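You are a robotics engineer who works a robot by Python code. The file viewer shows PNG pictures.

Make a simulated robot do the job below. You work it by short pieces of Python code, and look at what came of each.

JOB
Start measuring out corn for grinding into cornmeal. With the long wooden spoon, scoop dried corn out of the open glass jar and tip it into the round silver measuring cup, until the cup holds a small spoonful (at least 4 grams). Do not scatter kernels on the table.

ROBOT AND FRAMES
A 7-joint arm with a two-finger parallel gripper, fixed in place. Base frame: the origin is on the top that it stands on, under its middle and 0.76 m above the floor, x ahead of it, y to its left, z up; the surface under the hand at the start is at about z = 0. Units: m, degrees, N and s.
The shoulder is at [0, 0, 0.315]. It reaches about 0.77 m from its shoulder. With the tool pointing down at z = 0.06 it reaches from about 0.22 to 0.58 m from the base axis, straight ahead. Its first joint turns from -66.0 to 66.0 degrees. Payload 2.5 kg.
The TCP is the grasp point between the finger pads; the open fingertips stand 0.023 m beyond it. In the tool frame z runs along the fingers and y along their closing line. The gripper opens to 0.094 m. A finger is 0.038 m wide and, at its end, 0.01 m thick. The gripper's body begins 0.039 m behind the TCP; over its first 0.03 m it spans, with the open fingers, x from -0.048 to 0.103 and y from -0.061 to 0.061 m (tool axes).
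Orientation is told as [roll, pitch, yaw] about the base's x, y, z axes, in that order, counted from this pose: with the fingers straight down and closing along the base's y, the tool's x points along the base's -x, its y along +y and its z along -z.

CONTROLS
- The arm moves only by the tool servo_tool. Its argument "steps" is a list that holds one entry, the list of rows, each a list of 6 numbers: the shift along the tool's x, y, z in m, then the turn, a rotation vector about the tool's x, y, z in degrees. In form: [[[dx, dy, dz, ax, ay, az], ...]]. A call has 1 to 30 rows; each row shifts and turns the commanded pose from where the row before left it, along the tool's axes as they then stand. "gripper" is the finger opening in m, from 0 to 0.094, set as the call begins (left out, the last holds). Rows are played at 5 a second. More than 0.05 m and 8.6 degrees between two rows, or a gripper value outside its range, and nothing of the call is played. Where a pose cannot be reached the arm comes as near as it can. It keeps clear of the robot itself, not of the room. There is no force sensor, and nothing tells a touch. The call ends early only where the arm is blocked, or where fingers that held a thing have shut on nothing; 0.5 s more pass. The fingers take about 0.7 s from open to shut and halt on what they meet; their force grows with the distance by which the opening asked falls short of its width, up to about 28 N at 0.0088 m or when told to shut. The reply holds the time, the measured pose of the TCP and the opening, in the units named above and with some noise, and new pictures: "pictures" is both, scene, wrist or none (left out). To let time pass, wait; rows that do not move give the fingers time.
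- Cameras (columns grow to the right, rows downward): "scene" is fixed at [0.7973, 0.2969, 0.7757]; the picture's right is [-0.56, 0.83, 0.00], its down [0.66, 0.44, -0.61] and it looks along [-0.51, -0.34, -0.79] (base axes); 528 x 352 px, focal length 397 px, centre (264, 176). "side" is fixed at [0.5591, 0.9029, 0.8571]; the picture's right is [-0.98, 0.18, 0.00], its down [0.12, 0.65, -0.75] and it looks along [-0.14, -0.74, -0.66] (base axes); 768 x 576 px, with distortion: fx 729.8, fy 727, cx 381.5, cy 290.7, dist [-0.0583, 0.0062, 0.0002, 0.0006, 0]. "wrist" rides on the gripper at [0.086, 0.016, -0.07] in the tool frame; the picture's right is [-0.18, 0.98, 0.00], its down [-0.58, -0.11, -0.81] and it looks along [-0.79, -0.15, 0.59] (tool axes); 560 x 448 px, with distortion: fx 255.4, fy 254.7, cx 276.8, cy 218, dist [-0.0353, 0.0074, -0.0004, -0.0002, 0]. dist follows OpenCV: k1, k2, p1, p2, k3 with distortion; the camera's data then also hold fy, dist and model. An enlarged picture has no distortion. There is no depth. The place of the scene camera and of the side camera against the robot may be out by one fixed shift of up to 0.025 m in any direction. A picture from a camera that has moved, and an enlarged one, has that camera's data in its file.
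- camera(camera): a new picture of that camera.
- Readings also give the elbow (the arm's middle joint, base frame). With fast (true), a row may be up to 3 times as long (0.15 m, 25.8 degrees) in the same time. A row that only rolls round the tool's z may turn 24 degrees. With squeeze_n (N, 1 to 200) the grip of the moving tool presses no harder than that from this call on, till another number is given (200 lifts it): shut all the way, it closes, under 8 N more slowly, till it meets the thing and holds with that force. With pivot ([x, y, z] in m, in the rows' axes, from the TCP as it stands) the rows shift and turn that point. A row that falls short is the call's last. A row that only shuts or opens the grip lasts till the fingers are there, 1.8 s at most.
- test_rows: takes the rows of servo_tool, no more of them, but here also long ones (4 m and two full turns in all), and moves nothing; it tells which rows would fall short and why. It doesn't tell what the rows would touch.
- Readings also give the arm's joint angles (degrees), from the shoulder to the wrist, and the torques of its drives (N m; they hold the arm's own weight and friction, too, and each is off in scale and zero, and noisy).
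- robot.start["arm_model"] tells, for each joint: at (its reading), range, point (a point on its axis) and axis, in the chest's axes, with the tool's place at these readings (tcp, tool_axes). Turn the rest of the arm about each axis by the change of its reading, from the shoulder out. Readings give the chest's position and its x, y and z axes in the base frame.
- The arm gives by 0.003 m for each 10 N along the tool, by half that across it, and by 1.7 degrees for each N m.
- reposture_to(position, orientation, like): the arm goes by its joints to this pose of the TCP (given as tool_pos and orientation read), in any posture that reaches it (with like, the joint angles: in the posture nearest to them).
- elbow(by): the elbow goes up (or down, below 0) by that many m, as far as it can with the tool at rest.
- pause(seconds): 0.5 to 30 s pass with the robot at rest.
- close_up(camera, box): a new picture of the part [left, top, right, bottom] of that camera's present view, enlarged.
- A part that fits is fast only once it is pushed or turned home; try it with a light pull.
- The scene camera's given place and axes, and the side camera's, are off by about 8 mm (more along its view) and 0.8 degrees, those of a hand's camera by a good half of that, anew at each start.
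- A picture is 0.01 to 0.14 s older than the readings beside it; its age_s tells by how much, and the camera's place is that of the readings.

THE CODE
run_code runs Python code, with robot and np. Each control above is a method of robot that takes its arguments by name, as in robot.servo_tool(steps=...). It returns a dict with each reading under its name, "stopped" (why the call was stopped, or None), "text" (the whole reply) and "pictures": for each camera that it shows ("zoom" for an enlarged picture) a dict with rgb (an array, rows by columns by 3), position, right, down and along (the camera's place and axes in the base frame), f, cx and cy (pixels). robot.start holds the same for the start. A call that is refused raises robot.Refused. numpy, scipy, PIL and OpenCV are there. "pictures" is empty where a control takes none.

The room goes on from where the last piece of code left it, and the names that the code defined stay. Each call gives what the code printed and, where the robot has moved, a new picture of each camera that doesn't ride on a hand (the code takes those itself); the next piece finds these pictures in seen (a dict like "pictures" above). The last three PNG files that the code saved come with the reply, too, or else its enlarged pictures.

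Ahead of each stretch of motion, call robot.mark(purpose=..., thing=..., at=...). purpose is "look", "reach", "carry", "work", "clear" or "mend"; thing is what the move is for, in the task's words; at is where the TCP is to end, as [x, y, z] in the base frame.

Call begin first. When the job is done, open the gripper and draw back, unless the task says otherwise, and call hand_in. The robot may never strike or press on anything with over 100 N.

Request:
begin()

```text
The code runs in /workdir/runs/start0.
time: 0.0
tool_pos: [0.3085, -0.2181, 0.2717]
orientation: [0.0, 0.0, 0.0]
opening: 0.094
joint angles: [37.0, 17.6, 1.9, 107.5, -0.7, 54.9, -34.8]
joint torques: [-0.25, -7.53, 0.38, -5.53, -0.13, -0.17, 0.02]
elbow: [0.0934, -0.0683, 0.5919]
chest position: [0.0003, 0.0004, 0.3152]
chest axes: [[1.0, 0.0002, 0.0], [-0.0002, 1.0, 0.0], [0.0, 0.0, 1.0]]
at 0 s; pictures: scene, side
```

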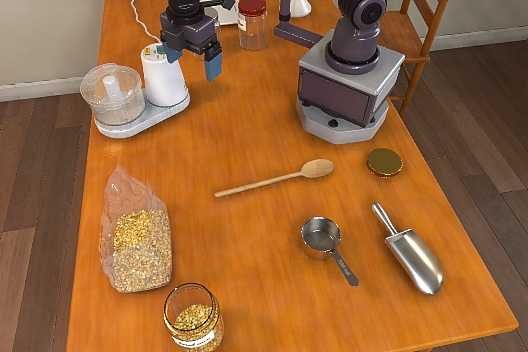

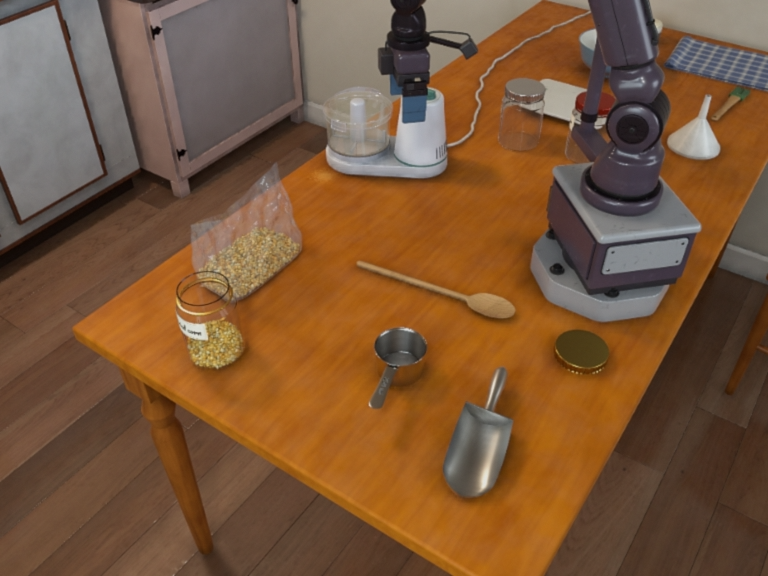

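```python
from PIL import Image
import cv2
print({k:v for k,v in robot.start.items() if k!='pictures'})
for k,v in robot.start['pictures'].items():
    print(k,{a:b for a,b in v.items() if a!='rgb'})
def sv(p,n):
    Image.fromarray(p['rgb']).save(n)
Z={}
def zoom(cam,box,n):
    r=robot.close_up(camera=cam,box=box); p=r['pictures']['zoom']; Z[n]=p; sv(p,n+'.png'); print(n,p['rgb'].shape,{a:b for a,b in p.items() if a!='rgb'}); return p
zoom('side',[150,250,280,380],'jar_side')
zoom('scene',[140,262,250,352],'jar_scene')
zoom('side',[345,230,535,350],'spoon_side')
```

```text
{'stopped': None, 'text': 'time: 0.0\ntool_pos: [0.3085, -0.2181, 0.2717]\norientation: [0.0, 0.0, 0.0]\nopening: 0.094\njoint angles: [37.0, 17.6, 1.9, 107.5, -0.7, 54.9, -34.8]\njoint torques: [-0.25, -7.53, 0.38, -5.53, -0.13, -0.17, 0.02]\nelbow: [0.0934, -0.0683, 0.5919]\nchest position: [0.0003, 0.0004, 0.3152]\nchest axes: [[1.0, 0.0002, 0.0], [-0.0002, 1.0, 0.0], [0.0, 0.0, 1.0]]', 'time': 0.0, 'tool_pos': [0.3085, -0.2181, 0.2717], 'orientation': [0.0, 0.0, 0.0], 'opening': 0.094, 'joint angles': [37.0, 17.6, 1.9, 107.5, -0.7, 54.9, -34.8], 'joint torques': [-0.25, -7.53, 0.38, -5.53, -0.13, -0.17, 0.02], 'elbow': [0.0934, -0.0683, 0.5919], 'chest position': [0.0003, 0.0004, 0.3152], 'chest axes': [[1.0, 0.0002, 0.0], [-0.0002, 1.0, 0.0], [0.0, 0.0, 1.0]], 'arm_model': {'at': [36.98, 17.58, 1.92, 107.54, -0.71, 54.88, -34.76], 'range': [[-64.0, 64.0], [-84.0, 118.0], [-147.0, 147.0], [2.0, 147.0], [-164.0, 164.0], [-115.0, 115.0], [-172.0, 172.0]], 'point': [[0.0, 0.0, -0.115], [0.0, 0.0, 0.0], [0.0217, -0.0164, 0.0858], [0.0938, -0.0695, 0.2777], [0.171, -0.1235, 0.2449], [0.3082, -0.2186, 0.1275], [0.3082, -0.2186, 0.0635]], 'axis': [[0.0, 0.0, -1.0], [0.6016, 0.7988, 0.0], [0.2413, -0.1817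, 0.9533], [0.5757, 0.8176, 0.0101], [0.6722, -0.4661, -0.5752], [0.5699, 0.8217, 0.0], [0.0, 0.0, -1.0]], 'slides': [False, False, False, False, False, False, False], 'tcp': [0.3082, -0.2186, -0.0435], 'tool_axes': [[-1.0, -0.0003, 0.0], [-0.0003, 1.0, 0.0], [0.0, 0.0, -1.0]]}}
scene {'position': array([0.7973, 0.2969, 0.7757]), 'right': array([-0.5616,  0.8274,  0.    ]), 'down': array([ 0.655 ,  0.4446, -0.611 ]), 'along': array([-0.5055, -0.3432, -0.7916]), 'f': 397.0, 'cx': 264.0, 'cy': 176.0, 'age_s': 0.075}
wrist {'position': array([ 0.222 , -0.2021,  0.3421]), 'right': array([0.1829, 0.9831, 0.0015]), 'down': array([ 0.581 , -0.1095,  0.8065]), 'along': array([ 0.793 , -0.1467, -0.5913]), 'f': 255.4, 'cx': 276.8, 'cy': 218.0, 'fy': 254.7, 'dist': array([-0.0353,  0.0074, -0.0004, -0.0002,  0.    ]), 'model': 'radial', 'age_s': 0.028}
side {'position': array([0.5591, 0.9029, 0.8571]), 'right': array([-0.9829,  0.1843,  0.    ]), 'down': array([ 0.1216,  0.6483, -0.7516]), 'along': array([-0.1385, -0.7387, -0.6596]), 'f': 729.8, 'cx': 381.5, 'cy': 290.7, 'fy': 727.0, 'dist': array([-0.0583,  0.0062,  0.0002,  0.0006,  0.    ]), 'model': 'radial', 'age_s': 0.051}
jar_side (576, 768, 3) {'position': array([0.5591, 0.9029, 0.8571]), 'right': array([-0.9829,  0.1843,  0.    ]), 'down': array([ 0.1216,  0.6483, -0.7516]), 'along': array([-0.1385, -0.7387, -0.6596]), 'f': 3199.0, 'cx': 1117.8, 'cy': 180.1, 'age_s': 0.051}
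jar_scene (352, 528, 3) {'position': array([0.7973, 0.2969, 0.7757]), 'right': array([-0.5616,  0.8274,  0.    ]), 'down': array([ 0.655 ,  0.4446, -0.611 ]), 'along': array([-0.5055, -0.3432, -0.7916]), 'f': 1552.8, 'cx': 533.9, 'cy': -336.4, 'age_s': 0.075}
spoon_side (576, 768, 3) {'position': array([0.5591, 0.9029, 0.8571]), 'right': array([-0.9829,  0.1843,  0.    ]), 'down': array([ 0.1216,  0.6483, -0.7516]), 'along': array([-0.1385, -0.7387, -0.6596]), 'f': 2943.2, 'cx': 147.2, 'cy': 290.8, 'age_s': 0.051}
at 0 s; pictures: jar_side.png, jar_scene.png, spoon_side.png
```

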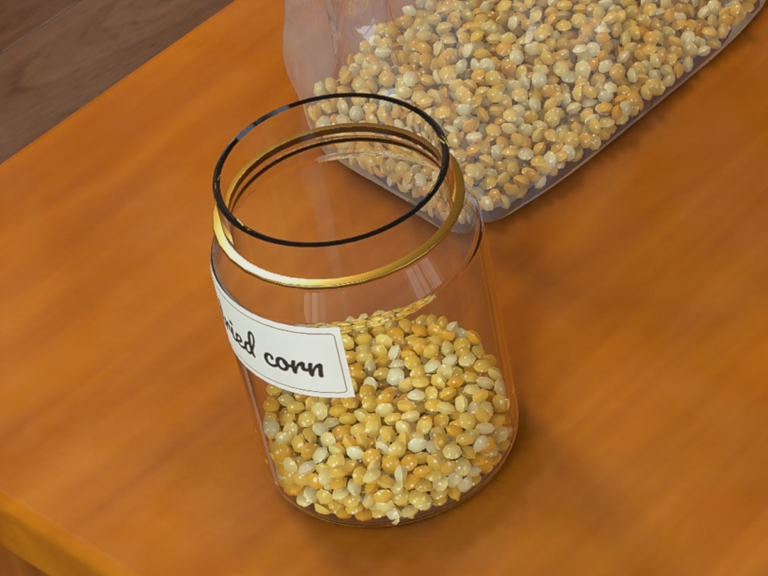

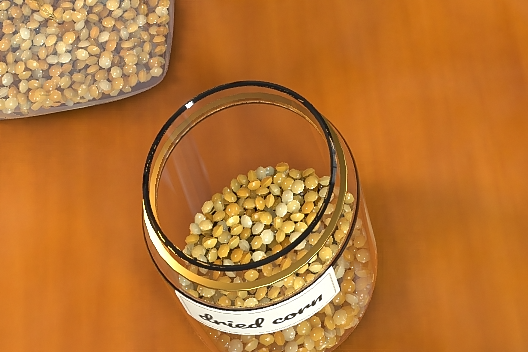

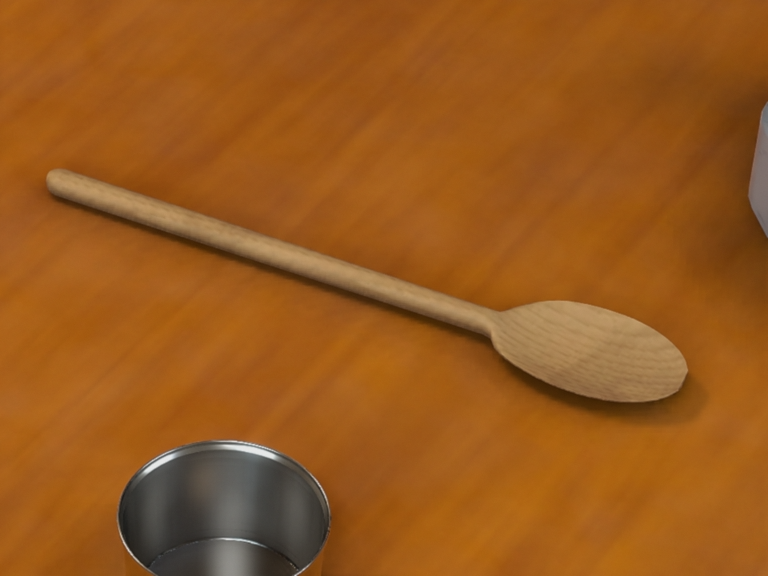

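```python
zoom('scene',[205,130,345,223],'spoon_scene')
zoom('scene',[275,205,395,295],'cup_scene')
zoom('side',[340,315,468,411],'cup_side')
```

```text
spoon_scene (352, 528, 3) {'position': array([0.7973, 0.2969, 0.7757]), 'right': array([-0.5616,  0.8274,  0.    ]), 'down': array([ 0.655 ,  0.4446, -0.611 ]), 'along': array([-0.5055, -0.3432, -0.7916]), 'f': 1497.4, 'cx': 222.5, 'cy': 174.1, 'age_s': 0.075}
cup_scene (352, 528, 3) {'position': array([0.7973, 0.2969, 0.7757]), 'right': array([-0.5616,  0.8274,  0.    ]), 'down': array([ 0.655 ,  0.4446, -0.611 ]), 'along': array([-0.5055, -0.3432, -0.7916]), 'f': 1552.8, 'cx': -13.7, 'cy': -113.4, 'age_s': 0.075}
cup_side (576, 768, 3) {'position': array([0.5591, 0.9029, 0.8571]), 'right': array([-0.9829,  0.1843,  0.    ]), 'down': array([ 0.1216,  0.6483, -0.7516]), 'along': array([-0.1385, -0.7387, -0.6596]), 'f': 4350.1, 'cx': 249.5, 'cy': -145.7, 'age_s': 0.051}
at 0 s; pictures: spoon_scene.png, cup_scene.png, cup_side.png
```

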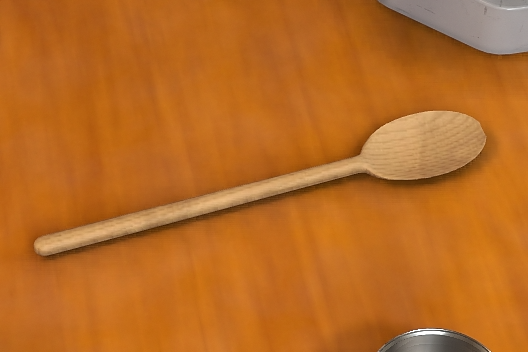

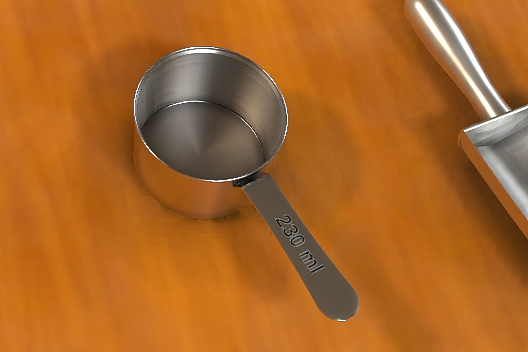

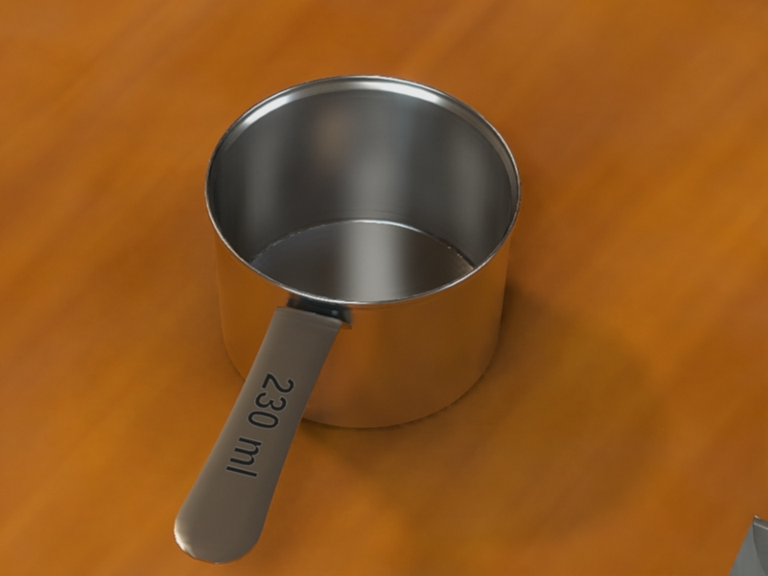

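```python
zoom('scene',[273,140,361,199],'bowl_scene')
zoom('side',[430,260,558,356],'bowl_side')
sv(robot.start['pictures']['wrist'],'w0.png')
```

```text
bowl_scene (352, 528, 3) {'position': array([0.7973, 0.2969, 0.7757]), 'right': array([-0.5616,  0.8274,  0.    ]), 'down': array([ 0.655 ,  0.4446, -0.611 ]), 'along': array([-0.5055, -0.3432, -0.7916]), 'f': 2368.7, 'cx': -52.2, 'cy': 214.8, 'age_s': 0.075}
bowl_side (576, 768, 3) {'position': array([0.5591, 0.9029, 0.8571]), 'right': array([-0.9829,  0.1843,  0.    ]), 'down': array([ 0.1216,  0.6483, -0.7516]), 'along': array([-0.1385, -0.7387, -0.6596]), 'f': 4346.3, 'cx': -287.9, 'cy': 184.1, 'age_s': 0.051}
at 0 s; pictures: bowl_scene.png, bowl_side.png, w0.png
```

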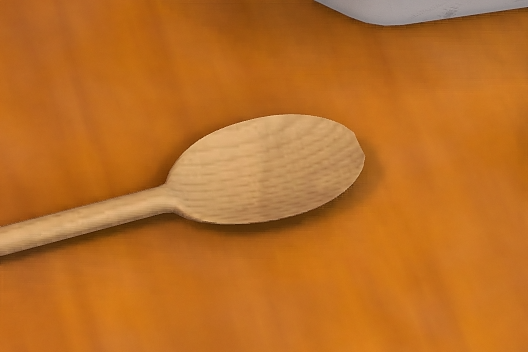

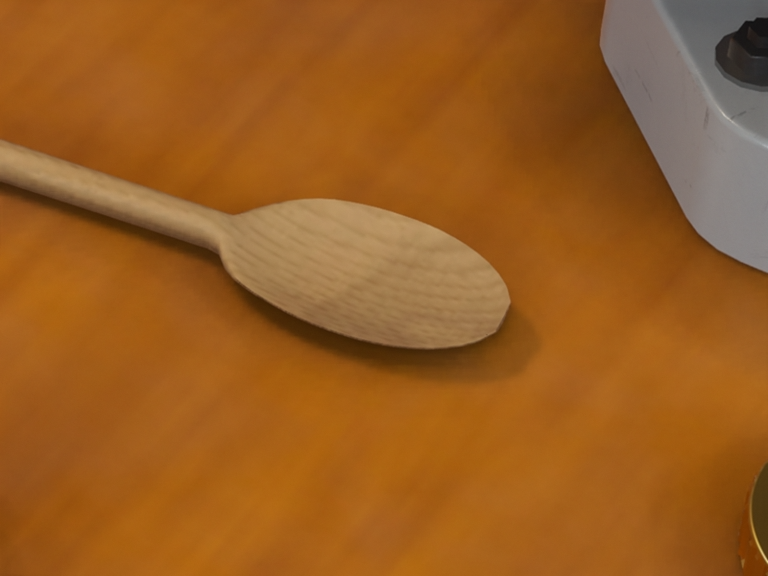

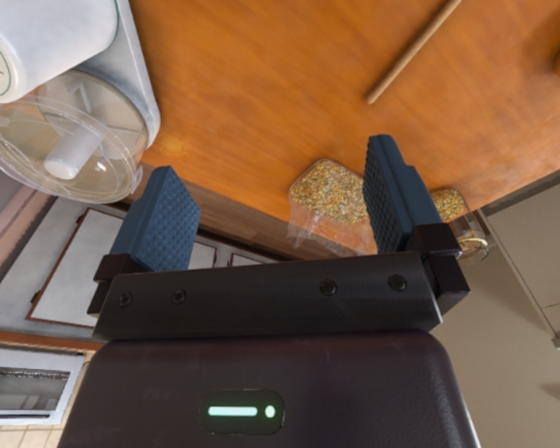

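```python
from scipy.optimize import least_squares
from scipy.spatial.transform import Rotation as Rot
def ray(p,u,v):
    if 'dist' in p:
        K=np.array([[p['f'],0,p['cx']],[0,p.get('fy',p['f']),p['cy']],[0,0,1]])
        x,y=cv2.undistortPoints(np.array([[[u,v]]],float),K,np.array(p['dist']))[0,0]
    else:
        x=(u-p['cx'])/p['f']; y=(v-p['cy'])/p.get('fy',p['f'])
    d=x*np.array(p['right'])+y*np.array(p['down'])+np.array(p['along'])
    return np.array(p['position']),d/np.linalg.norm(d)
def proj(p,X):
    X=np.atleast_2d(X)-np.array(p['position'])
    M=np.array([p['right'],p['down'],p['along']]).T
    c=np.linalg.solve(M,X.T).T
    x=c[:,0]/c[:,2]; y=c[:,1]/c[:,2]
    if 'dist' in p:
        k1,k2,p1,p2,k3=p['dist']; r2=x*x+y*y; s=1+k1*r2+k2*r2**2+k3*r2**3
        x,y=x*s+2*p1*x*y+p2*(r2+2*x*x), y*s+p1*(r2+2*y*y)+2*p2*x*y
    return np.c_[x*p['f']+p['cx'],y*p.get('fy',p['f'])+p['cy']]
def onz(p,u,v,z=0):
    o,d=ray(p,u,v); return o+d*(z-o[2])/d[2]
def tri(*obs):
    A=np.zeros((3,3));b=np.zeros(3);R=[]
    for p,u,v in obs:
        o,d=ray(p,u,v); M=np.eye(3)-np.outer(d,d); A+=M;b+=M@o;R.append((o,M))
    X=np.linalg.solve(A,b); return X,[float(np.linalg.norm(M@(X-o))) for o,M in R]
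np.set_printoptions(precision=4,suppress=True)
W0=robot.start['pictures']['wrist']
print('butt',tri((Z['spoon_side'],47,180),(Z['spoon_scene'],34,247)), onz(W0,368,102,0.007))
print('tip',tri((Z['bowl_side'],510,303),(Z['bowl_scene'],355,135)))
print('tip',tri((Z['bowl_side'],497,331),(Z['bowl_scene'],365,157)))
print('neck',tri((Z['bowl_side'],226,232),(Z['bowl_scene'],170,197)))
def fitcirc(obs,x0):
    def res(x):
        out=[]
        for p,pts in obs:
            for u,v in pts:
                P=onz(p,u,v,x[2]); out.append(np.hypot(P[0]-x[0],P[1]-x[1])-x[3])
        return out
    r=least_squares(res,x0); return r.x,np.abs(r.fun).max()
jr_side=[(215,190),(447,152),(345,95),(310,245),(240,225),(410,214),(260,120),(410,106)]
jr_scene=[(145,188),(333,158),(248,83),(230,268),(165,240),(300,240),(188,104),(305,103)]
print('jar rim',fitcirc([(Z['jar_side'],jr_side),(Z['jar_scene'],jr_scene)],[.6,.2,.13,.04]))
cr_side=[(206,195),(520,190),(365,75),(365,305),(250,268),(480,268),(250,108),(480,112)]
cr_scene=[(134,108),(289,120),(205,47),(218,181),(160,161),(267,164),(155,65),(262,68)]
print('cup rim',fitcirc([(Z['cup_side'],cr_side),(Z['cup_scene'],cr_scene)],[.4,.2,.05,.04]))
```

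```text
butt (array([ 0.4232, -0.0943,  0.0316]), [0.008748321743523848, 0.008748321743523978]) [ 0.4281 -0.112   0.007 ]
tip (array([0.1889, 0.0855, 0.0386]), [0.009699449153738831, 0.00969944915373887])
tip (array([0.1952, 0.0938, 0.0368]), [0.009792003305141144, 0.00979200330514123])
neck (array([0.2562, 0.0386, 0.0349]), [0.009550308729754096, 0.009550308729754119])
jar rim (array([0.6756, 0.0747, 0.1636, 0.0377]), np.float64(0.008973599609396497))
cup rim (array([0.4008, 0.1682, 0.0831, 0.0398]), np.float64(0.011195589529940573))
at 0 s; pictures: none, as the robot has not moved
```

```python
zoom('scene',[140,10,260,90],'g_scene')
zoom('side',[350,40,478,136],'g_side')
zoom('wrist',[400,160,520,280],'jar_w0')
```

```text
g_scene (352, 528, 3) {'position': array([0.7973, 0.2969, 0.7757]), 'right': array([-0.5616,  0.8274,  0.    ]), 'down': array([ 0.655 ,  0.4446, -0.611 ]), 'along': array([-0.5055, -0.3432, -0.7916]), 'f': 1746.9, 'cx': 545.6, 'cy': 730.4, 'age_s': 0.075}
g_side (576, 768, 3) {'position': array([0.5591, 0.9029, 0.8571]), 'right': array([-0.9829,  0.1843,  0.    ]), 'down': array([ 0.1216,  0.6483, -0.7516]), 'along': array([-0.1385, -0.7387, -0.6596]), 'f': 4290.9, 'cx': 191.5, 'cy': 1491.6, 'age_s': 0.051}
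jar_w0 (445, 560, 3) {'position': array([ 0.222 , -0.2021,  0.3421]), 'right': array([0.1829, 0.9831, 0.0015]), 'down': array([ 0.581 , -0.1095,  0.8065]), 'along': array([ 0.793 , -0.1467, -0.5913]), 'f': 918.3, 'cx': -393.8, 'cy': 214.8, 'age_s': 0.028}
at 0 s; pictures: g_scene.png, g_side.png, jar_w0.png
```

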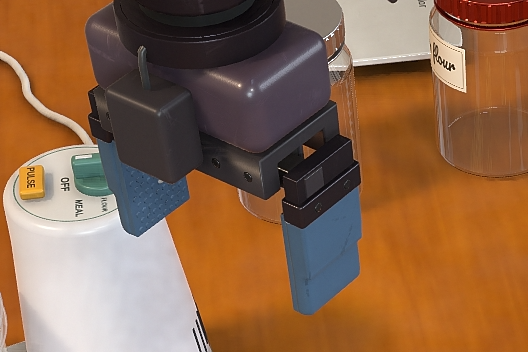

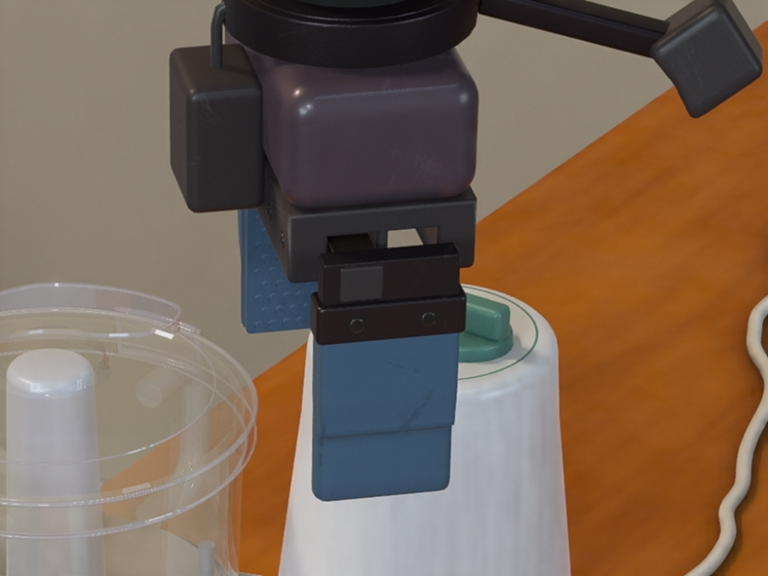

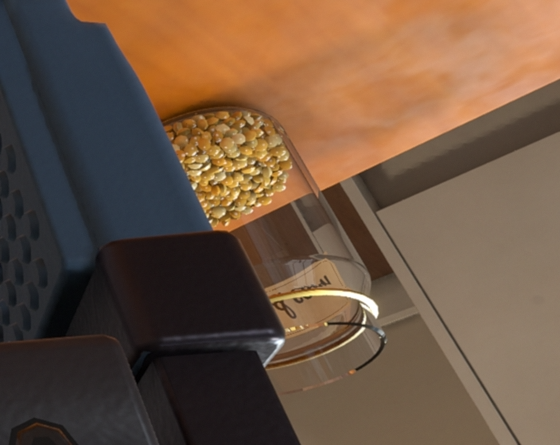

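```python
zoom('scene',[270,25,450,150],'b_scene')
zoom('side',[500,150,740,330],'b_side')
zoom('wrist',[340,0,490,120],'sp_w0')
```

```text
b_scene (352, 528, 3) {'position': array([0.7973, 0.2969, 0.7757]), 'right': array([-0.5616,  0.8274,  0.    ]), 'down': array([ 0.655 ,  0.4446, -0.611 ]), 'along': array([-0.5055, -0.3432, -0.7916]), 'f': 1118.0, 'cx': -6.3, 'cy': 425.2, 'age_s': 0.075}
b_side (576, 768, 3) {'position': array([0.5591, 0.9029, 0.8571]), 'right': array([-0.9829,  0.1843,  0.    ]), 'down': array([ 0.1216,  0.6483, -0.7516]), 'along': array([-0.1385, -0.7387, -0.6596]), 'f': 2283.4, 'cx': -371.3, 'cy': 450.1, 'age_s': 0.051}
sp_w0 (445, 560, 3) {'position': array([ 0.222 , -0.2021,  0.3421]), 'right': array([0.1829, 0.9831, 0.0015]), 'down': array([ 0.581 , -0.1095,  0.8065]), 'along': array([ 0.793 , -0.1467, -0.5913]), 'f': 890.1, 'cx': -216.5, 'cy': 790.0, 'age_s': 0.028}
at 0 s; pictures: b_scene.png, b_side.png, sp_w0.png
```

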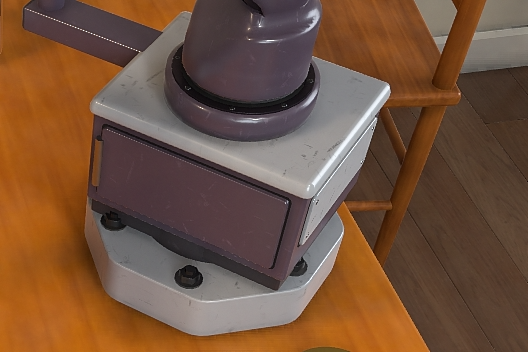

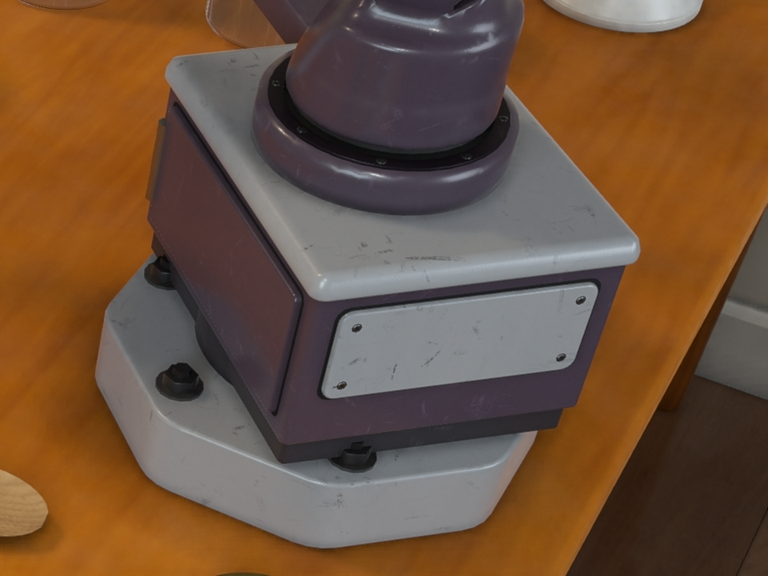

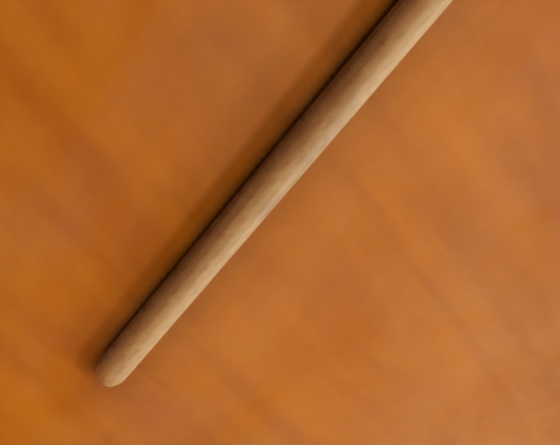

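```python
import time,os
print(os.cpu_count())
zoom('scene',[350,195,500,300],'sc_scene')
zoom('side',[400,360,590,502],'sc_side')
zoom('side',[150,290,278,386],'jar_side2')
```

```text
2
sc_scene (352, 528, 3) {'position': array([0.7973, 0.2969, 0.7757]), 'right': array([-0.5616,  0.8274,  0.    ]), 'down': array([ 0.655 ,  0.4446, -0.611 ]), 'along': array([-0.5055, -0.3432, -0.7916]), 'f': 1331.0, 'cx': -275.7, 'cy': -63.7, 'age_s': 0.075}
sc_side (576, 768, 3) {'position': array([0.5591, 0.9029, 0.8571]), 'right': array([-0.9829,  0.1843,  0.    ]), 'down': array([ 0.1216,  0.6483, -0.7516]), 'along': array([-0.1385, -0.7387, -0.6596]), 'f': 2911.0, 'cx': -72.6, 'cy': -277.8, 'age_s': 0.051}
jar_side2 (576, 768, 3) {'position': array([0.5591, 0.9029, 0.8571]), 'right': array([-0.9829,  0.1843,  0.    ]), 'down': array([ 0.1216,  0.6483, -0.7516]), 'along': array([-0.1385, -0.7387, -0.6596]), 'f': 4325.8, 'cx': 1382.2, 'cy': 4.5, 'age_s': 0.051}
at 0 s; pictures: sc_scene.png, sc_side.png, jar_side2.png
```

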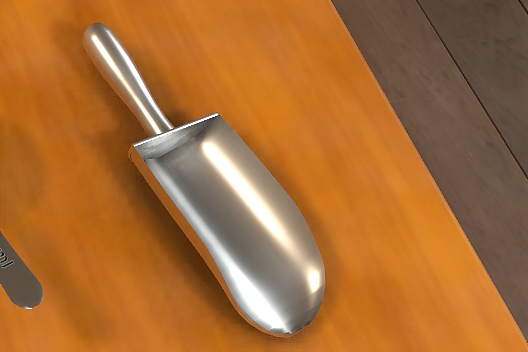

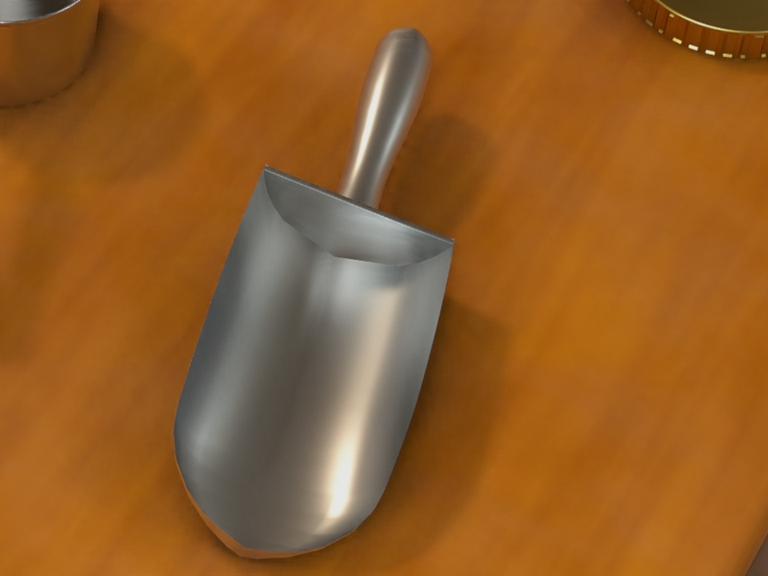

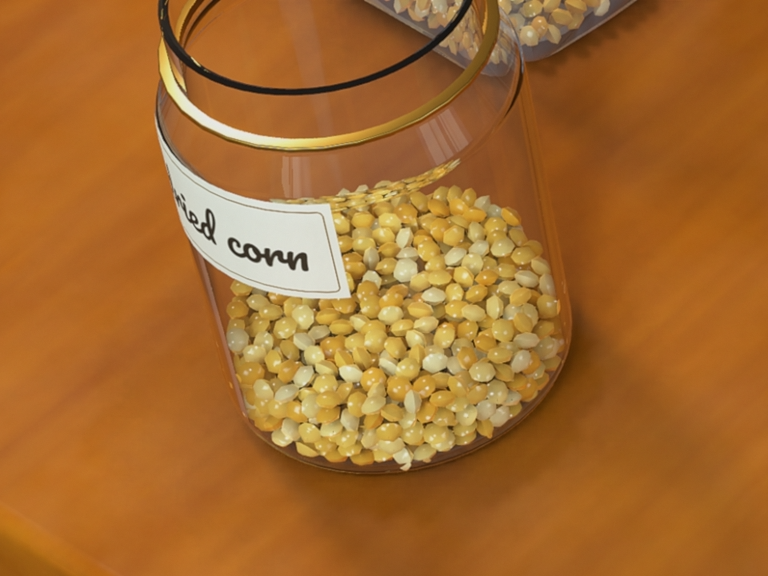

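```python
def Rtool(o):
    return Rot.from_euler('xyz',o,degrees=True).as_matrix()@np.diag([-1.,1,-1])
for n in Z:
    Z[n]['cam']='wrist' if 'w0' in n else ('side' if 'side' in n else 'scene')
W0['cam']='wrist'
CAL={'scene':np.zeros(6),'side':np.zeros(6),'wrist':np.zeros(6)}
def cor(p,cal=None):
    c=(cal or CAL)[p['cam']]
    M=np.array([p['right'],p['down'],p['along']]).T
    M2=M@Rot.from_rotvec(c[3:]).as_matrix()
    q=dict(p); q['position']=np.array(p['position'])+(M@c[:3] if p['cam']=='wrist' else c[:3])
    q['right'],q['down'],q['along']=M2.T
    return q
T0=np.array([0.3085,-0.2182,0.2717])
known=[('g_side',382,495,T0+[0,.057,-.023],1.0),('g_side',243,333,T0+[.018,-.047,-.023],1.5),
       ('g_scene',333.5,295.5,T0+[0,.057,-.023],1.0),('g_scene',163.5,218,T0+[0,-.047,-.023],1.5)]
match=[([('sc_side',266,167),('sc_scene',133,146)],None,.6),([('sc_side',454,240),('sc_scene',218,113)],None,.6),
       ([('jar_side2',330,204),('jar_scene',331,266)],None,.6),([('jar_side2',350,297),('jar_scene',340,289)],None,.6),
       ([('bowl_side',510,303),('bowl_scene',355,135)],None,.8),([('bowl_side',497,331),('bowl_scene',365,157)],None,.8),
       ([('spoon_side',60,183),('spoon_scene',44,245),('sp_w0',111,372)],0.0065,.8),
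       ([('b_side',325,548),('b_scene',293,322)],0,2),([('b_side',152,482),('b_scene',200,336)],0,2),
       ([('g_side',357,326),('g_scene',319,209)],None,.6),([('g_side',429,319),('g_scene',348,185)],None,.6)]
circ={'jar':([('jar_side',jr_side),('jar_scene',jr_scene),('jar_w0',[(385,340),(355,371),(330,323),(365,326)])],[.67,.06,.135,.04],{}),
      'cup':([('cup_side',cr_side),('cup_scene',cr_scene)],[.39,.16,.06,.04],{}),
      'cupb':([('cup_side',[(365,428),(305,418),(450,405),(490,365),(235,365)]),('cup_scene',[(205,220),(165,205),(240,212)])],[.39,.16,0,.04],{2:0.001}),
      'ring':([('b_side',[(268,88),(510,125),(380,170),(300,140),(470,163)]),('b_scene',[(172,70),(316,80),(245,113),(195,98),(290,107)])],[0,0,.2,.06],{0:0,1:0})}
def BA():
    names=list(circ)
    def unpack(x):
        cal={'scene':x[0:6],'side':x[6:12],'wrist':x[12:18]}
        return cal,x[18:21],x[21:21+4*len(names)].reshape(-1,4),x[21+4*len(names):].reshape(-1,3)
    def res(x):
        cal,sh,C,P=unpack(x); Q={}
        def q(n):
            if n not in Q: Q[n]=cor(Z[n],cal)
            return Q[n]
        out=[]
        for c in('scene','side'):
            out+=list((cal[c][:3]-sh)/0.008)+list(cal[c][3:]/np.radians(.6))
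        out+=list(sh/0.015)+list(cal['wrist'][:3]/0.003)+list(cal['wrist'][3:]/np.radians(.35))
        def e(n,u,v,X,s):
            o,d=ray(q(n),u,v); w=X-o; return list((w-d*(w@d))/(s*1e-3))
        for n,u,v,X,s in known: out+=e(n,u,v,X,s)
        for (obs,z,s),X in zip(match,P):
            for n,u,v in obs: out+=e(n,u,v,X,s)
            if z is not None: out.append((X[2]-z)/0.001)
        for nm,c in zip(names,C):
            obs,_,fix=circ[nm]
            for n,pts in obs:
                for u,v in pts:
                    X=onz(q(n),u,v,c[2]); out.append((np.hypot(*(X[:2]-c[:2]))-c[3])/0.001)
            for k,v in fix.items(): out.append((c[k]-v)/0.0007)
        out+=list((C[names.index('cup')][:2]-C[names.index('cupb')][:2])/0.0005)
        return np.array(out)
    x0=np.r_[np.zeros(21),np.ravel([circ[n][1] for n in names]),np.ravel([tri(*[(Z[n],u,v) for n,u,v in m[0]])[0] for m in match])]
    r=least_squares(res,x0,x_scale=0.01,loss='soft_l1')
    cal,sh,C,P=unpack(r.x)
    for k in cal: print(k,cal[k][:3],np.degrees(cal[k][3:]))
    print('cost',r.cost,'max',np.abs(r.fun).max(),len(r.fun)); 
    for n,c in zip(names,C): print(n,c)
    print(P)
    return cal,r
cal,r=BA(); CAL.update(cal); print(np.round(r.fun,1))
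```

```text
scene [-0.0083 -0.0104 -0.0184] [ 0.255  -0.2657  0.0678]
side [-0.0006 -0.0041 -0.0184] [-0.2621 -0.1838  0.1991]
wrist [ 0.0016 -0.0036 -0.0062] [0.5895 0.2074 0.0138]
cost 12.805487810554151 max 2.079766665277089 164
jar [0.6722 0.0587 0.1326 0.0381]
cup [0.3936 0.154  0.0518 0.0397]
cupb [0.3936 0.1541 0.0011 0.0356]
ring [0.0001 0.     0.1984 0.0598]
[[ 0.3221  0.2657  0.0382]
 [ 0.2625  0.3001  0.0261]
 [ 0.6749  0.1043  0.1021]
 [ 0.675   0.1048  0.0705]
 [ 0.1817  0.0708  0.0106]
 [ 0.1881  0.0791  0.0086]
 [ 0.4144 -0.1051  0.0063]
 [ 0.0441  0.1127 -0.0003]
 [ 0.113   0.0487  0.0002]
 [ 0.3181 -0.1546  0.3039]
 [ 0.2981 -0.1545  0.3042]]
[-0.6 -0.5 -0.2  0.4 -0.4  0.1  0.4  0.3 -0.2 -0.4 -0.3  0.3 -0.3 -0.4
 -1.1  0.5 -1.2 -2.1  1.7  0.6  0.   0.3 -0.  -0.1 -0.7  0.2 -0.1 -0.1
  0.1 -0.   0.   0.  -0.1  0.2  0.1 -0.1 -0.2 -0.1  0.1 -0.1 -0.   0.1
  0.1  0.  -0.1 -0.  -0.   0.   0.   0.  -0.  -0.4 -0.2  0.1  0.4  0.2
 -0.1  0.5  0.2 -0.4 -0.4 -0.2  0.4  0.5  0.3 -0.5 -0.5 -0.2  0.5  0.5
 -0.5  0.6 -0.1  0.3 -0.1 -0.4  0.2 -0.2 -0.2  1.1 -0.5 -0.2 -1.1  0.4
  1.  -0.3 -0.2  0.4 -0.3  0.2 -0.4 -0.1  0.2  0.2  0.1 -0.3 -0.2 -0.1
  0.3  0.   0.  -0.1 -0.  -0.   0.1  0.5  0.  -0.1  0.1 -0.2 -0.1  0.2
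  0.  -0.1 -0.  -0.  -0.2 -0.3  0.3  0.1 -0.2 -0.1  0.2  0.7 -0.4 -0.1
 -0.4  0.2  0.5  0.1  0.1  0.2  0.4  0.2  0.2 -0.1 -0.4  0.2 -0.4 -0.3
 -0.3 -0.1 -0.2 -0.1  0.2 -0.   0.4 -0.8  0.5  0.1  0.  -0.2  1.5  1.2
 -0.5  0.3  0.3 -0.9 -0.6 -0.4  0.1  0.   0.2 -0.2]
at 0 s; pictures: none, as the robot has not moved
```

```python
def avgzoom(cam,box,n,k=6):
    ims=[]
    for i in range(k):
        p=robot.close_up(camera=cam,box=box)['pictures']['zoom']; ims.append(p['rgb'].astype(float))
    p=dict(p); p['rgb']=np.mean(ims,0).astype(np.uint8); p['cam']=cam; Z[n]=p; return p
def crop(p,box,s,n,gain=1.0,pts=None):
    im=p['rgb'][box[1]:box[3],box[0]:box[2]].astype(float)
    im=np.clip((im-im.mean((0,1)))*gain+im.mean((0,1)),0,255).astype(np.uint8)
    im=cv2.resize(im,None,fx=s,fy=s,interpolation=cv2.INTER_CUBIC)
    if pts is not None:
        for u,v in pts: cv2.circle(im,(int((u-box[0]+.5)*s),int((v-box[1]+.5)*s)),1,(0,0,255),-1)
    Image.fromarray(im).save(n)
crop(Z['bowl_side'],[170,160,560,400],3,'a.png',2.0)
crop(Z['bowl_scene'],[130,90,400,250],4,'b.png',2.0)
```

```text
at 0 s; pictures: a.png, b.png
```

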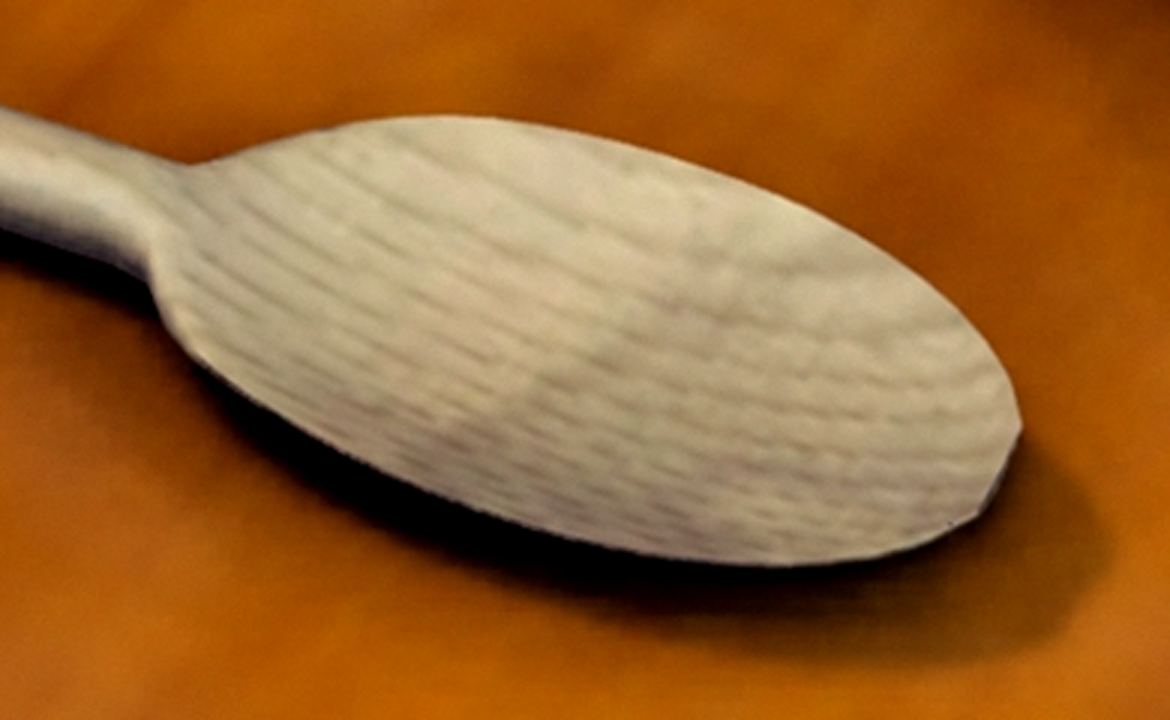

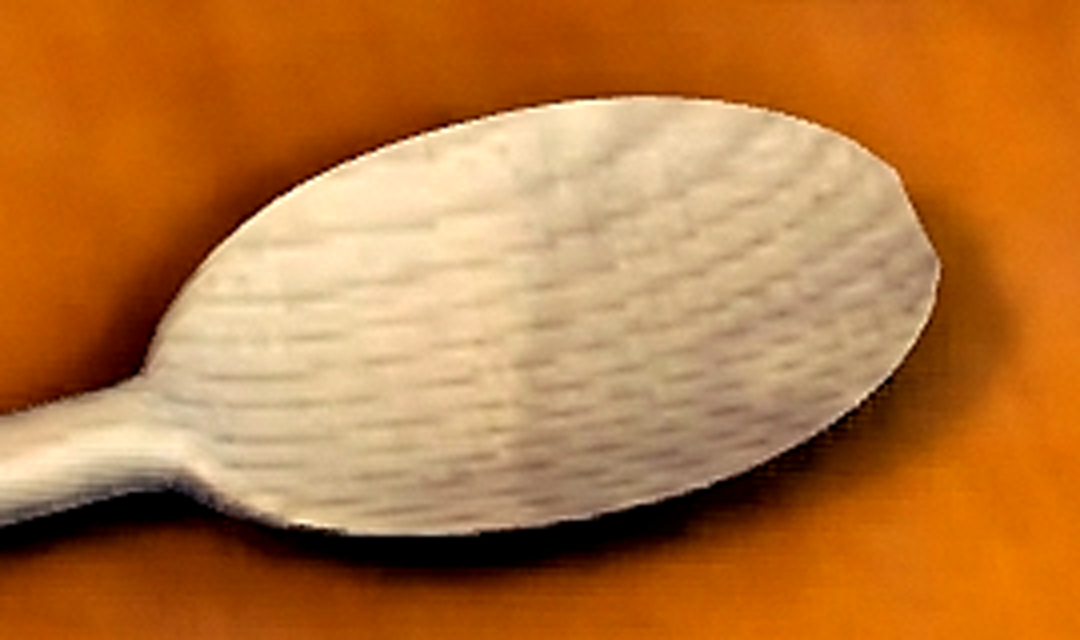

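```python
butt=np.array([0.4144,-0.1051,0.0063]); tip=np.array([0.185,0.075,0.0096])
ax=(tip-butt); ax[2]=0; print(np.linalg.norm(ax)); ax/=np.linalg.norm(ax); lat=np.cross([0,0,1],ax); print(np.degrees(np.arctan2(ax[1],ax[0])))
def rect(p,O,a,b,ra,rb,res):
    A,B=np.meshgrid(np.arange(*ra,res),np.arange(*rb,res))
    X=O+A[...,None]*a+B[...,None]*b
    uv=proj(p,X.reshape(-1,3)).reshape(*A.shape,2).astype(np.float32)
    return cv2.remap(p['rgb'],uv[...,0],uv[...,1],cv2.INTER_CUBIC)
rows=[]
for z in (0.003,0.010):
    O=np.r_[tip[:2],z]
    a=rect(cor(Z['bowl_side']),O,ax,-lat,(-.1,.01),(-.035,.035),.0002)
    b=rect(cor(Z['bowl_scene']),O,ax,-lat,(-.1,.01),(-.035,.035),.0002)
    rows.append(np.hstack([a,b]))
Image.fromarray(np.vstack(rows)).save('a.png')
O=np.r_[tip[:2],.0065]
a=rect(cor(Z['spoon_side']),O,ax,-lat,(-.31,.01),(-.035,.035),.00025)
b=rect(cor(Z['spoon_scene']),O,ax,-lat,(-.31,.01),(-.035,.035),.00025)
c=rect(cor(Z['sp_w0']),O,ax,-lat,(-.31,.01),(-.035,.035),.00025)
Image.fromarray(np.vstack([a,b,c])).save('b.png')
# plane sweep
from scipy.ndimage import gaussian_filter as gf
zs=np.arange(-.004,.02,.0005); S=[]
for z in zs:
    O=np.r_[tip[:2],z]
    ab=[]
    for n in('bowl_side','bowl_scene'):
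        a=rect(cor(Z[n]),O,ax,-lat,(-.1,.01),(-.035,.035),.0002).astype(float).mean(2); ab.append(gf(a,1.5)-gf(a,6))
    a,b=ab; S.append(gf(a*b,14)/np.sqrt(gf(a*a,14)*gf(b*b,14)))
S=np.array(S); D=zs[S.argmax(0)]
print(np.round(D[50:301:25,100:501:25]*1000,1)); print(np.round(S.max(0)[50:301:25,100:501:25],1))
```

```text
0.29165111006131966
141.86484122963554
[[ 9.  11.  11.5 12.5 13.  13.  13.5 13.5 14.  14.  14.5 15.  15.5 14.5
   8.   8.5  7.5]
 [ 9.5 10.5 11.5 12.  12.5 13.  13.5 13.5 14.  14.  14.5 15.  16.5  9.
   9.5 10.  10. ]
 [ 9.5 10.  10.5 11.5 12.5 13.   8.5  8.5  9.   8.5 16.  16.5 18.5 10.
  10.  10.  10. ]
 [ 9.   9.5 10.   8.   8.   7.5  7.   7.   6.5  6.5  7.   7.5  7.5  8.5
  10.  10.5 10. ]
 [ 9.5  9.   7.5  7.   7.   6.5  6.   5.5  5.5  5.5  5.5  6.   6.5  7.
   8.   9.5  9.5]
 [ 9.5  8.   8.5  6.5  6.   6.   5.   4.5  5.   5.   5.   5.5  6.   6.5
   7.5  9.   9. ]
 [ 7.   7.5  8.   6.   5.5  5.   4.5  4.5  4.5  4.5  5.   5.5  5.5  6.
   7.5  8.5  9. ]
 [ 2.   5.   6.5  6.5  6.   5.   5.   5.   5.   5.   5.   5.5  6.   7.
   8.   8.5  8.5]
 [ 3.   4.5  7.   8.   7.5  6.5  6.   6.   6.   6.   6.5  7.   7.5  8.
   8.   8.   8.5]
 [ 5.5  5.5  8.5 10.   9.   8.   7.5  7.5  7.5  7.5  7.5  7.5  7.5  7.5
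   8.   8.  -0.5]
 [ 9.   9.  11.  10.5  9.   8.   8.   7.5  7.5  7.5  7.5  7.5  7.5  7.5
   8.   0.  -1.5]]
[[0.2 0.7 0.8 0.9 0.9 1.  1.  1.  1.  1.  1.  1.  0.9 0.7 0.8 0.9 0.6]
 [0.8 0.8 0.8 0.9 0.9 1.  0.9 0.9 0.9 0.9 1.  1.  0.9 0.7 0.9 0.9 0.9]
 [0.9 0.9 0.8 0.8 0.8 0.8 0.8 0.8 0.8 0.7 0.6 0.8 0.8 0.8 0.9 0.9 0.9]
 [0.9 0.9 0.8 0.8 0.8 0.8 0.9 0.8 0.8 0.8 0.7 0.7 0.7 0.8 0.7 0.9 0.9]
 [0.8 0.8 0.8 0.8 0.8 0.8 0.8 0.8 0.8 0.8 0.8 0.8 0.8 0.8 0.7 0.7 0.8]
 [0.7 0.8 0.9 0.8 0.8 0.8 0.8 0.8 0.8 0.8 0.8 0.8 0.8 0.8 0.7 0.8 0.9]
 [0.8 0.8 0.9 0.8 0.8 0.8 0.8 0.8 0.9 0.8 0.8 0.9 0.9 0.8 0.6 0.8 0.9]
 [0.8 0.8 0.8 0.8 0.8 0.8 0.8 0.8 0.8 0.8 0.8 0.8 0.7 0.5 0.8 0.9 0.9]
 [0.8 0.9 0.8 0.8 0.7 0.7 0.7 0.7 0.7 0.7 0.6 0.7 0.8 0.9 0.9 0.9 0.9]
 [0.7 0.9 0.8 0.9 0.9 0.9 0.9 0.9 0.9 0.9 0.9 0.9 0.9 0.9 0.9 0.9 0.6]
 [0.3 0.8 0.9 0.9 0.9 1.  0.9 0.9 0.9 0.9 0.9 0.9 0.9 0.9 0.7 0.5 0.5]]
at 0 s; pictures: a.png, b.png
```

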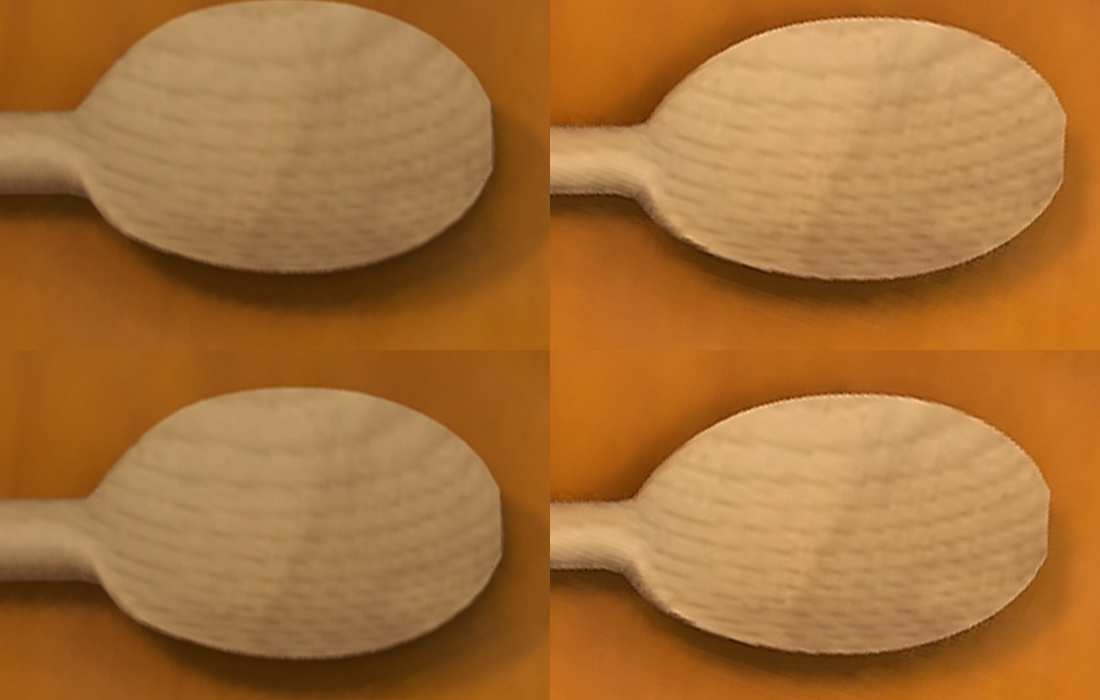

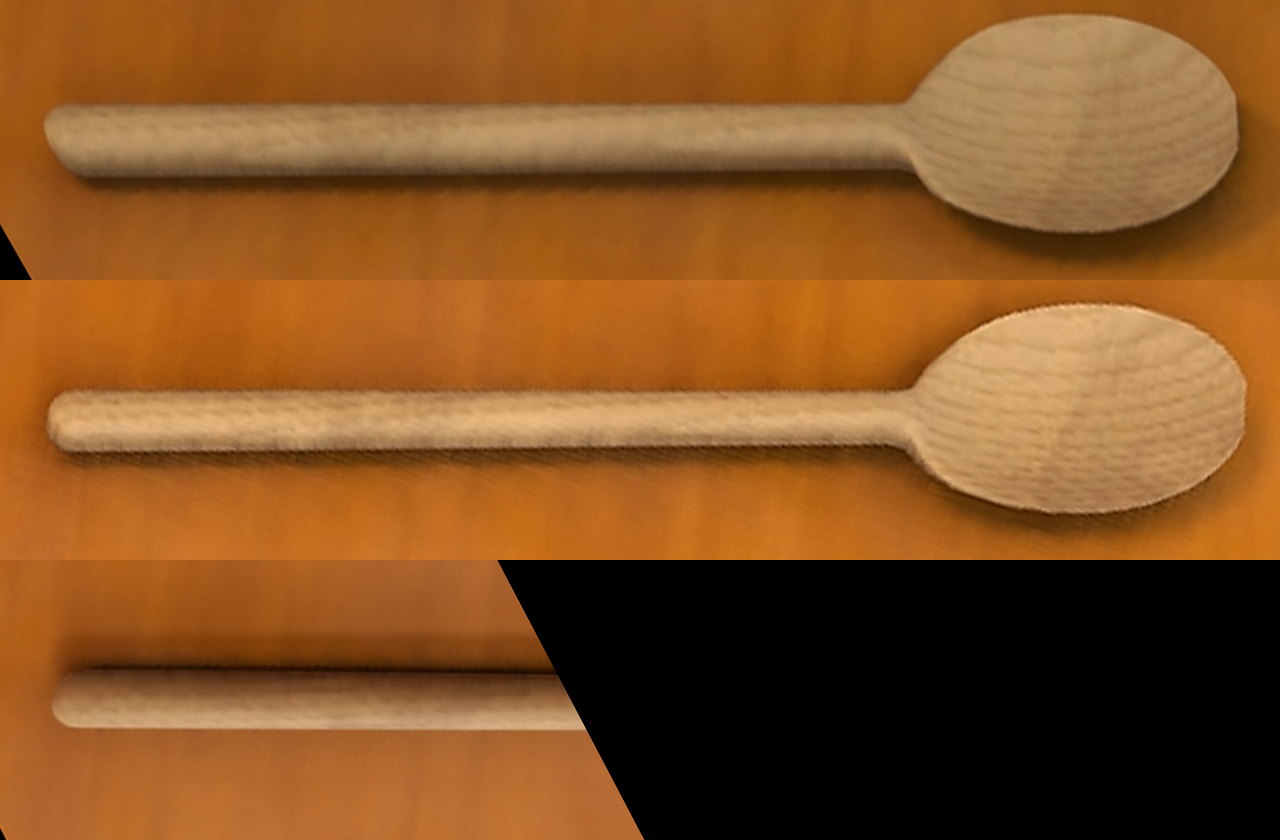

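```python
J=np.array([0.6722,0.0587])
def circ3(c,z,r,n=90):
    t=np.linspace(0,2*np.pi,n); return np.c_[c[0]+r*np.cos(t),c[1]+r*np.sin(t),np.full(n,z)]
def over(p,curves,n,s=2,box=None,dots=True):
    q=cor(p); im=p['rgb']
    if box is None: box=[0,0,im.shape[1],im.shape[0]]
    im=cv2.resize(im[box[1]:box[3],box[0]:box[2]],None,fx=s,fy=s,interpolation=cv2.INTER_CUBIC)
    cols=[(0,0,255),(0,255,0),(255,0,255),(0,255,255),(255,255,255),(255,0,0)]
    for i,c in enumerate(curves):
        uv=(proj(q,c)-box[:2]+.5)*s-.5
        for u,v in uv:
            if abs(u)<1e4 and abs(v)<1e4: cv2.circle(im,(int(round(u)),int(round(v))),1,cols[i%6],-1)
    if n: Image.fromarray(im).save(n)
    return im
cs=[circ3(J,.1326,.0381),circ3(J,.106,.046),circ3(J,.008,.046),circ3(J,.038,.043),circ3(J,.005,.041)]
over(Z['jar_side'],cs,'a.png',2.4,[170,70,570,550])
over(Z['jar_scene'],cs,'b.png',3.5,[110,60,410,352])
over(Z['jar_w0'],cs,'c.png',3,[120,80,420,410]);
S0=dict(robot.start['pictures']['side'],cam='side'); C0=dict(robot.start['pictures']['scene'],cam='scene')
print('table corner',onz(cor(S0),74,328),onz(cor(S0),190,248),onz(cor(S0),460,570),onz(cor(S0),320,155))
print('bag base',[onz(cor(C0),*p) for p in [(170,281),(122,293),(168,215),(102,235)]])
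print('bag top',tri((cor(C0),119,165),(cor(S0),277,164)),tri((cor(C0),99,250),(cor(S0),192,226)))
print('grinder',tri((cor(C0),160,52),(cor(S0),422,95)),tri((cor(C0),110,78),(cor(S0),357,100)))
import shutil; print(shutil.which('gcc'),shutil.which('cc'))
```

```text
table corner [ 0.9067 -0.0373  0.    ] [ 0.7173 -0.2192 -0.    ] [0.3891 0.4908 0.    ] [ 0.4377 -0.5036  0.    ]
bag base [array([ 0.6299, -0.0543,  0.    ]), array([ 0.7015, -0.1157,  0.    ]), array([ 0.5163, -0.1647,  0.    ]), array([ 0.6347, -0.2484,  0.    ])]
bag top (array([ 0.5384, -0.2355,  0.151 ]), [4.34333117448459e-05, 4.343331174497456e-05]) (array([ 0.6882, -0.1492,  0.1048]), [0.008709838383641899, 0.008709838383642008])
grinder (array([ 0.2355, -0.4057,  0.1717]), [0.0005427951366941639, 0.0005427951366940809]) (array([ 0.3577, -0.4624,  0.1456]), [0.0004666213216504277, 0.00046662132165041005])
None None
at 0 s; pictures: a.png, b.png, c.png
```

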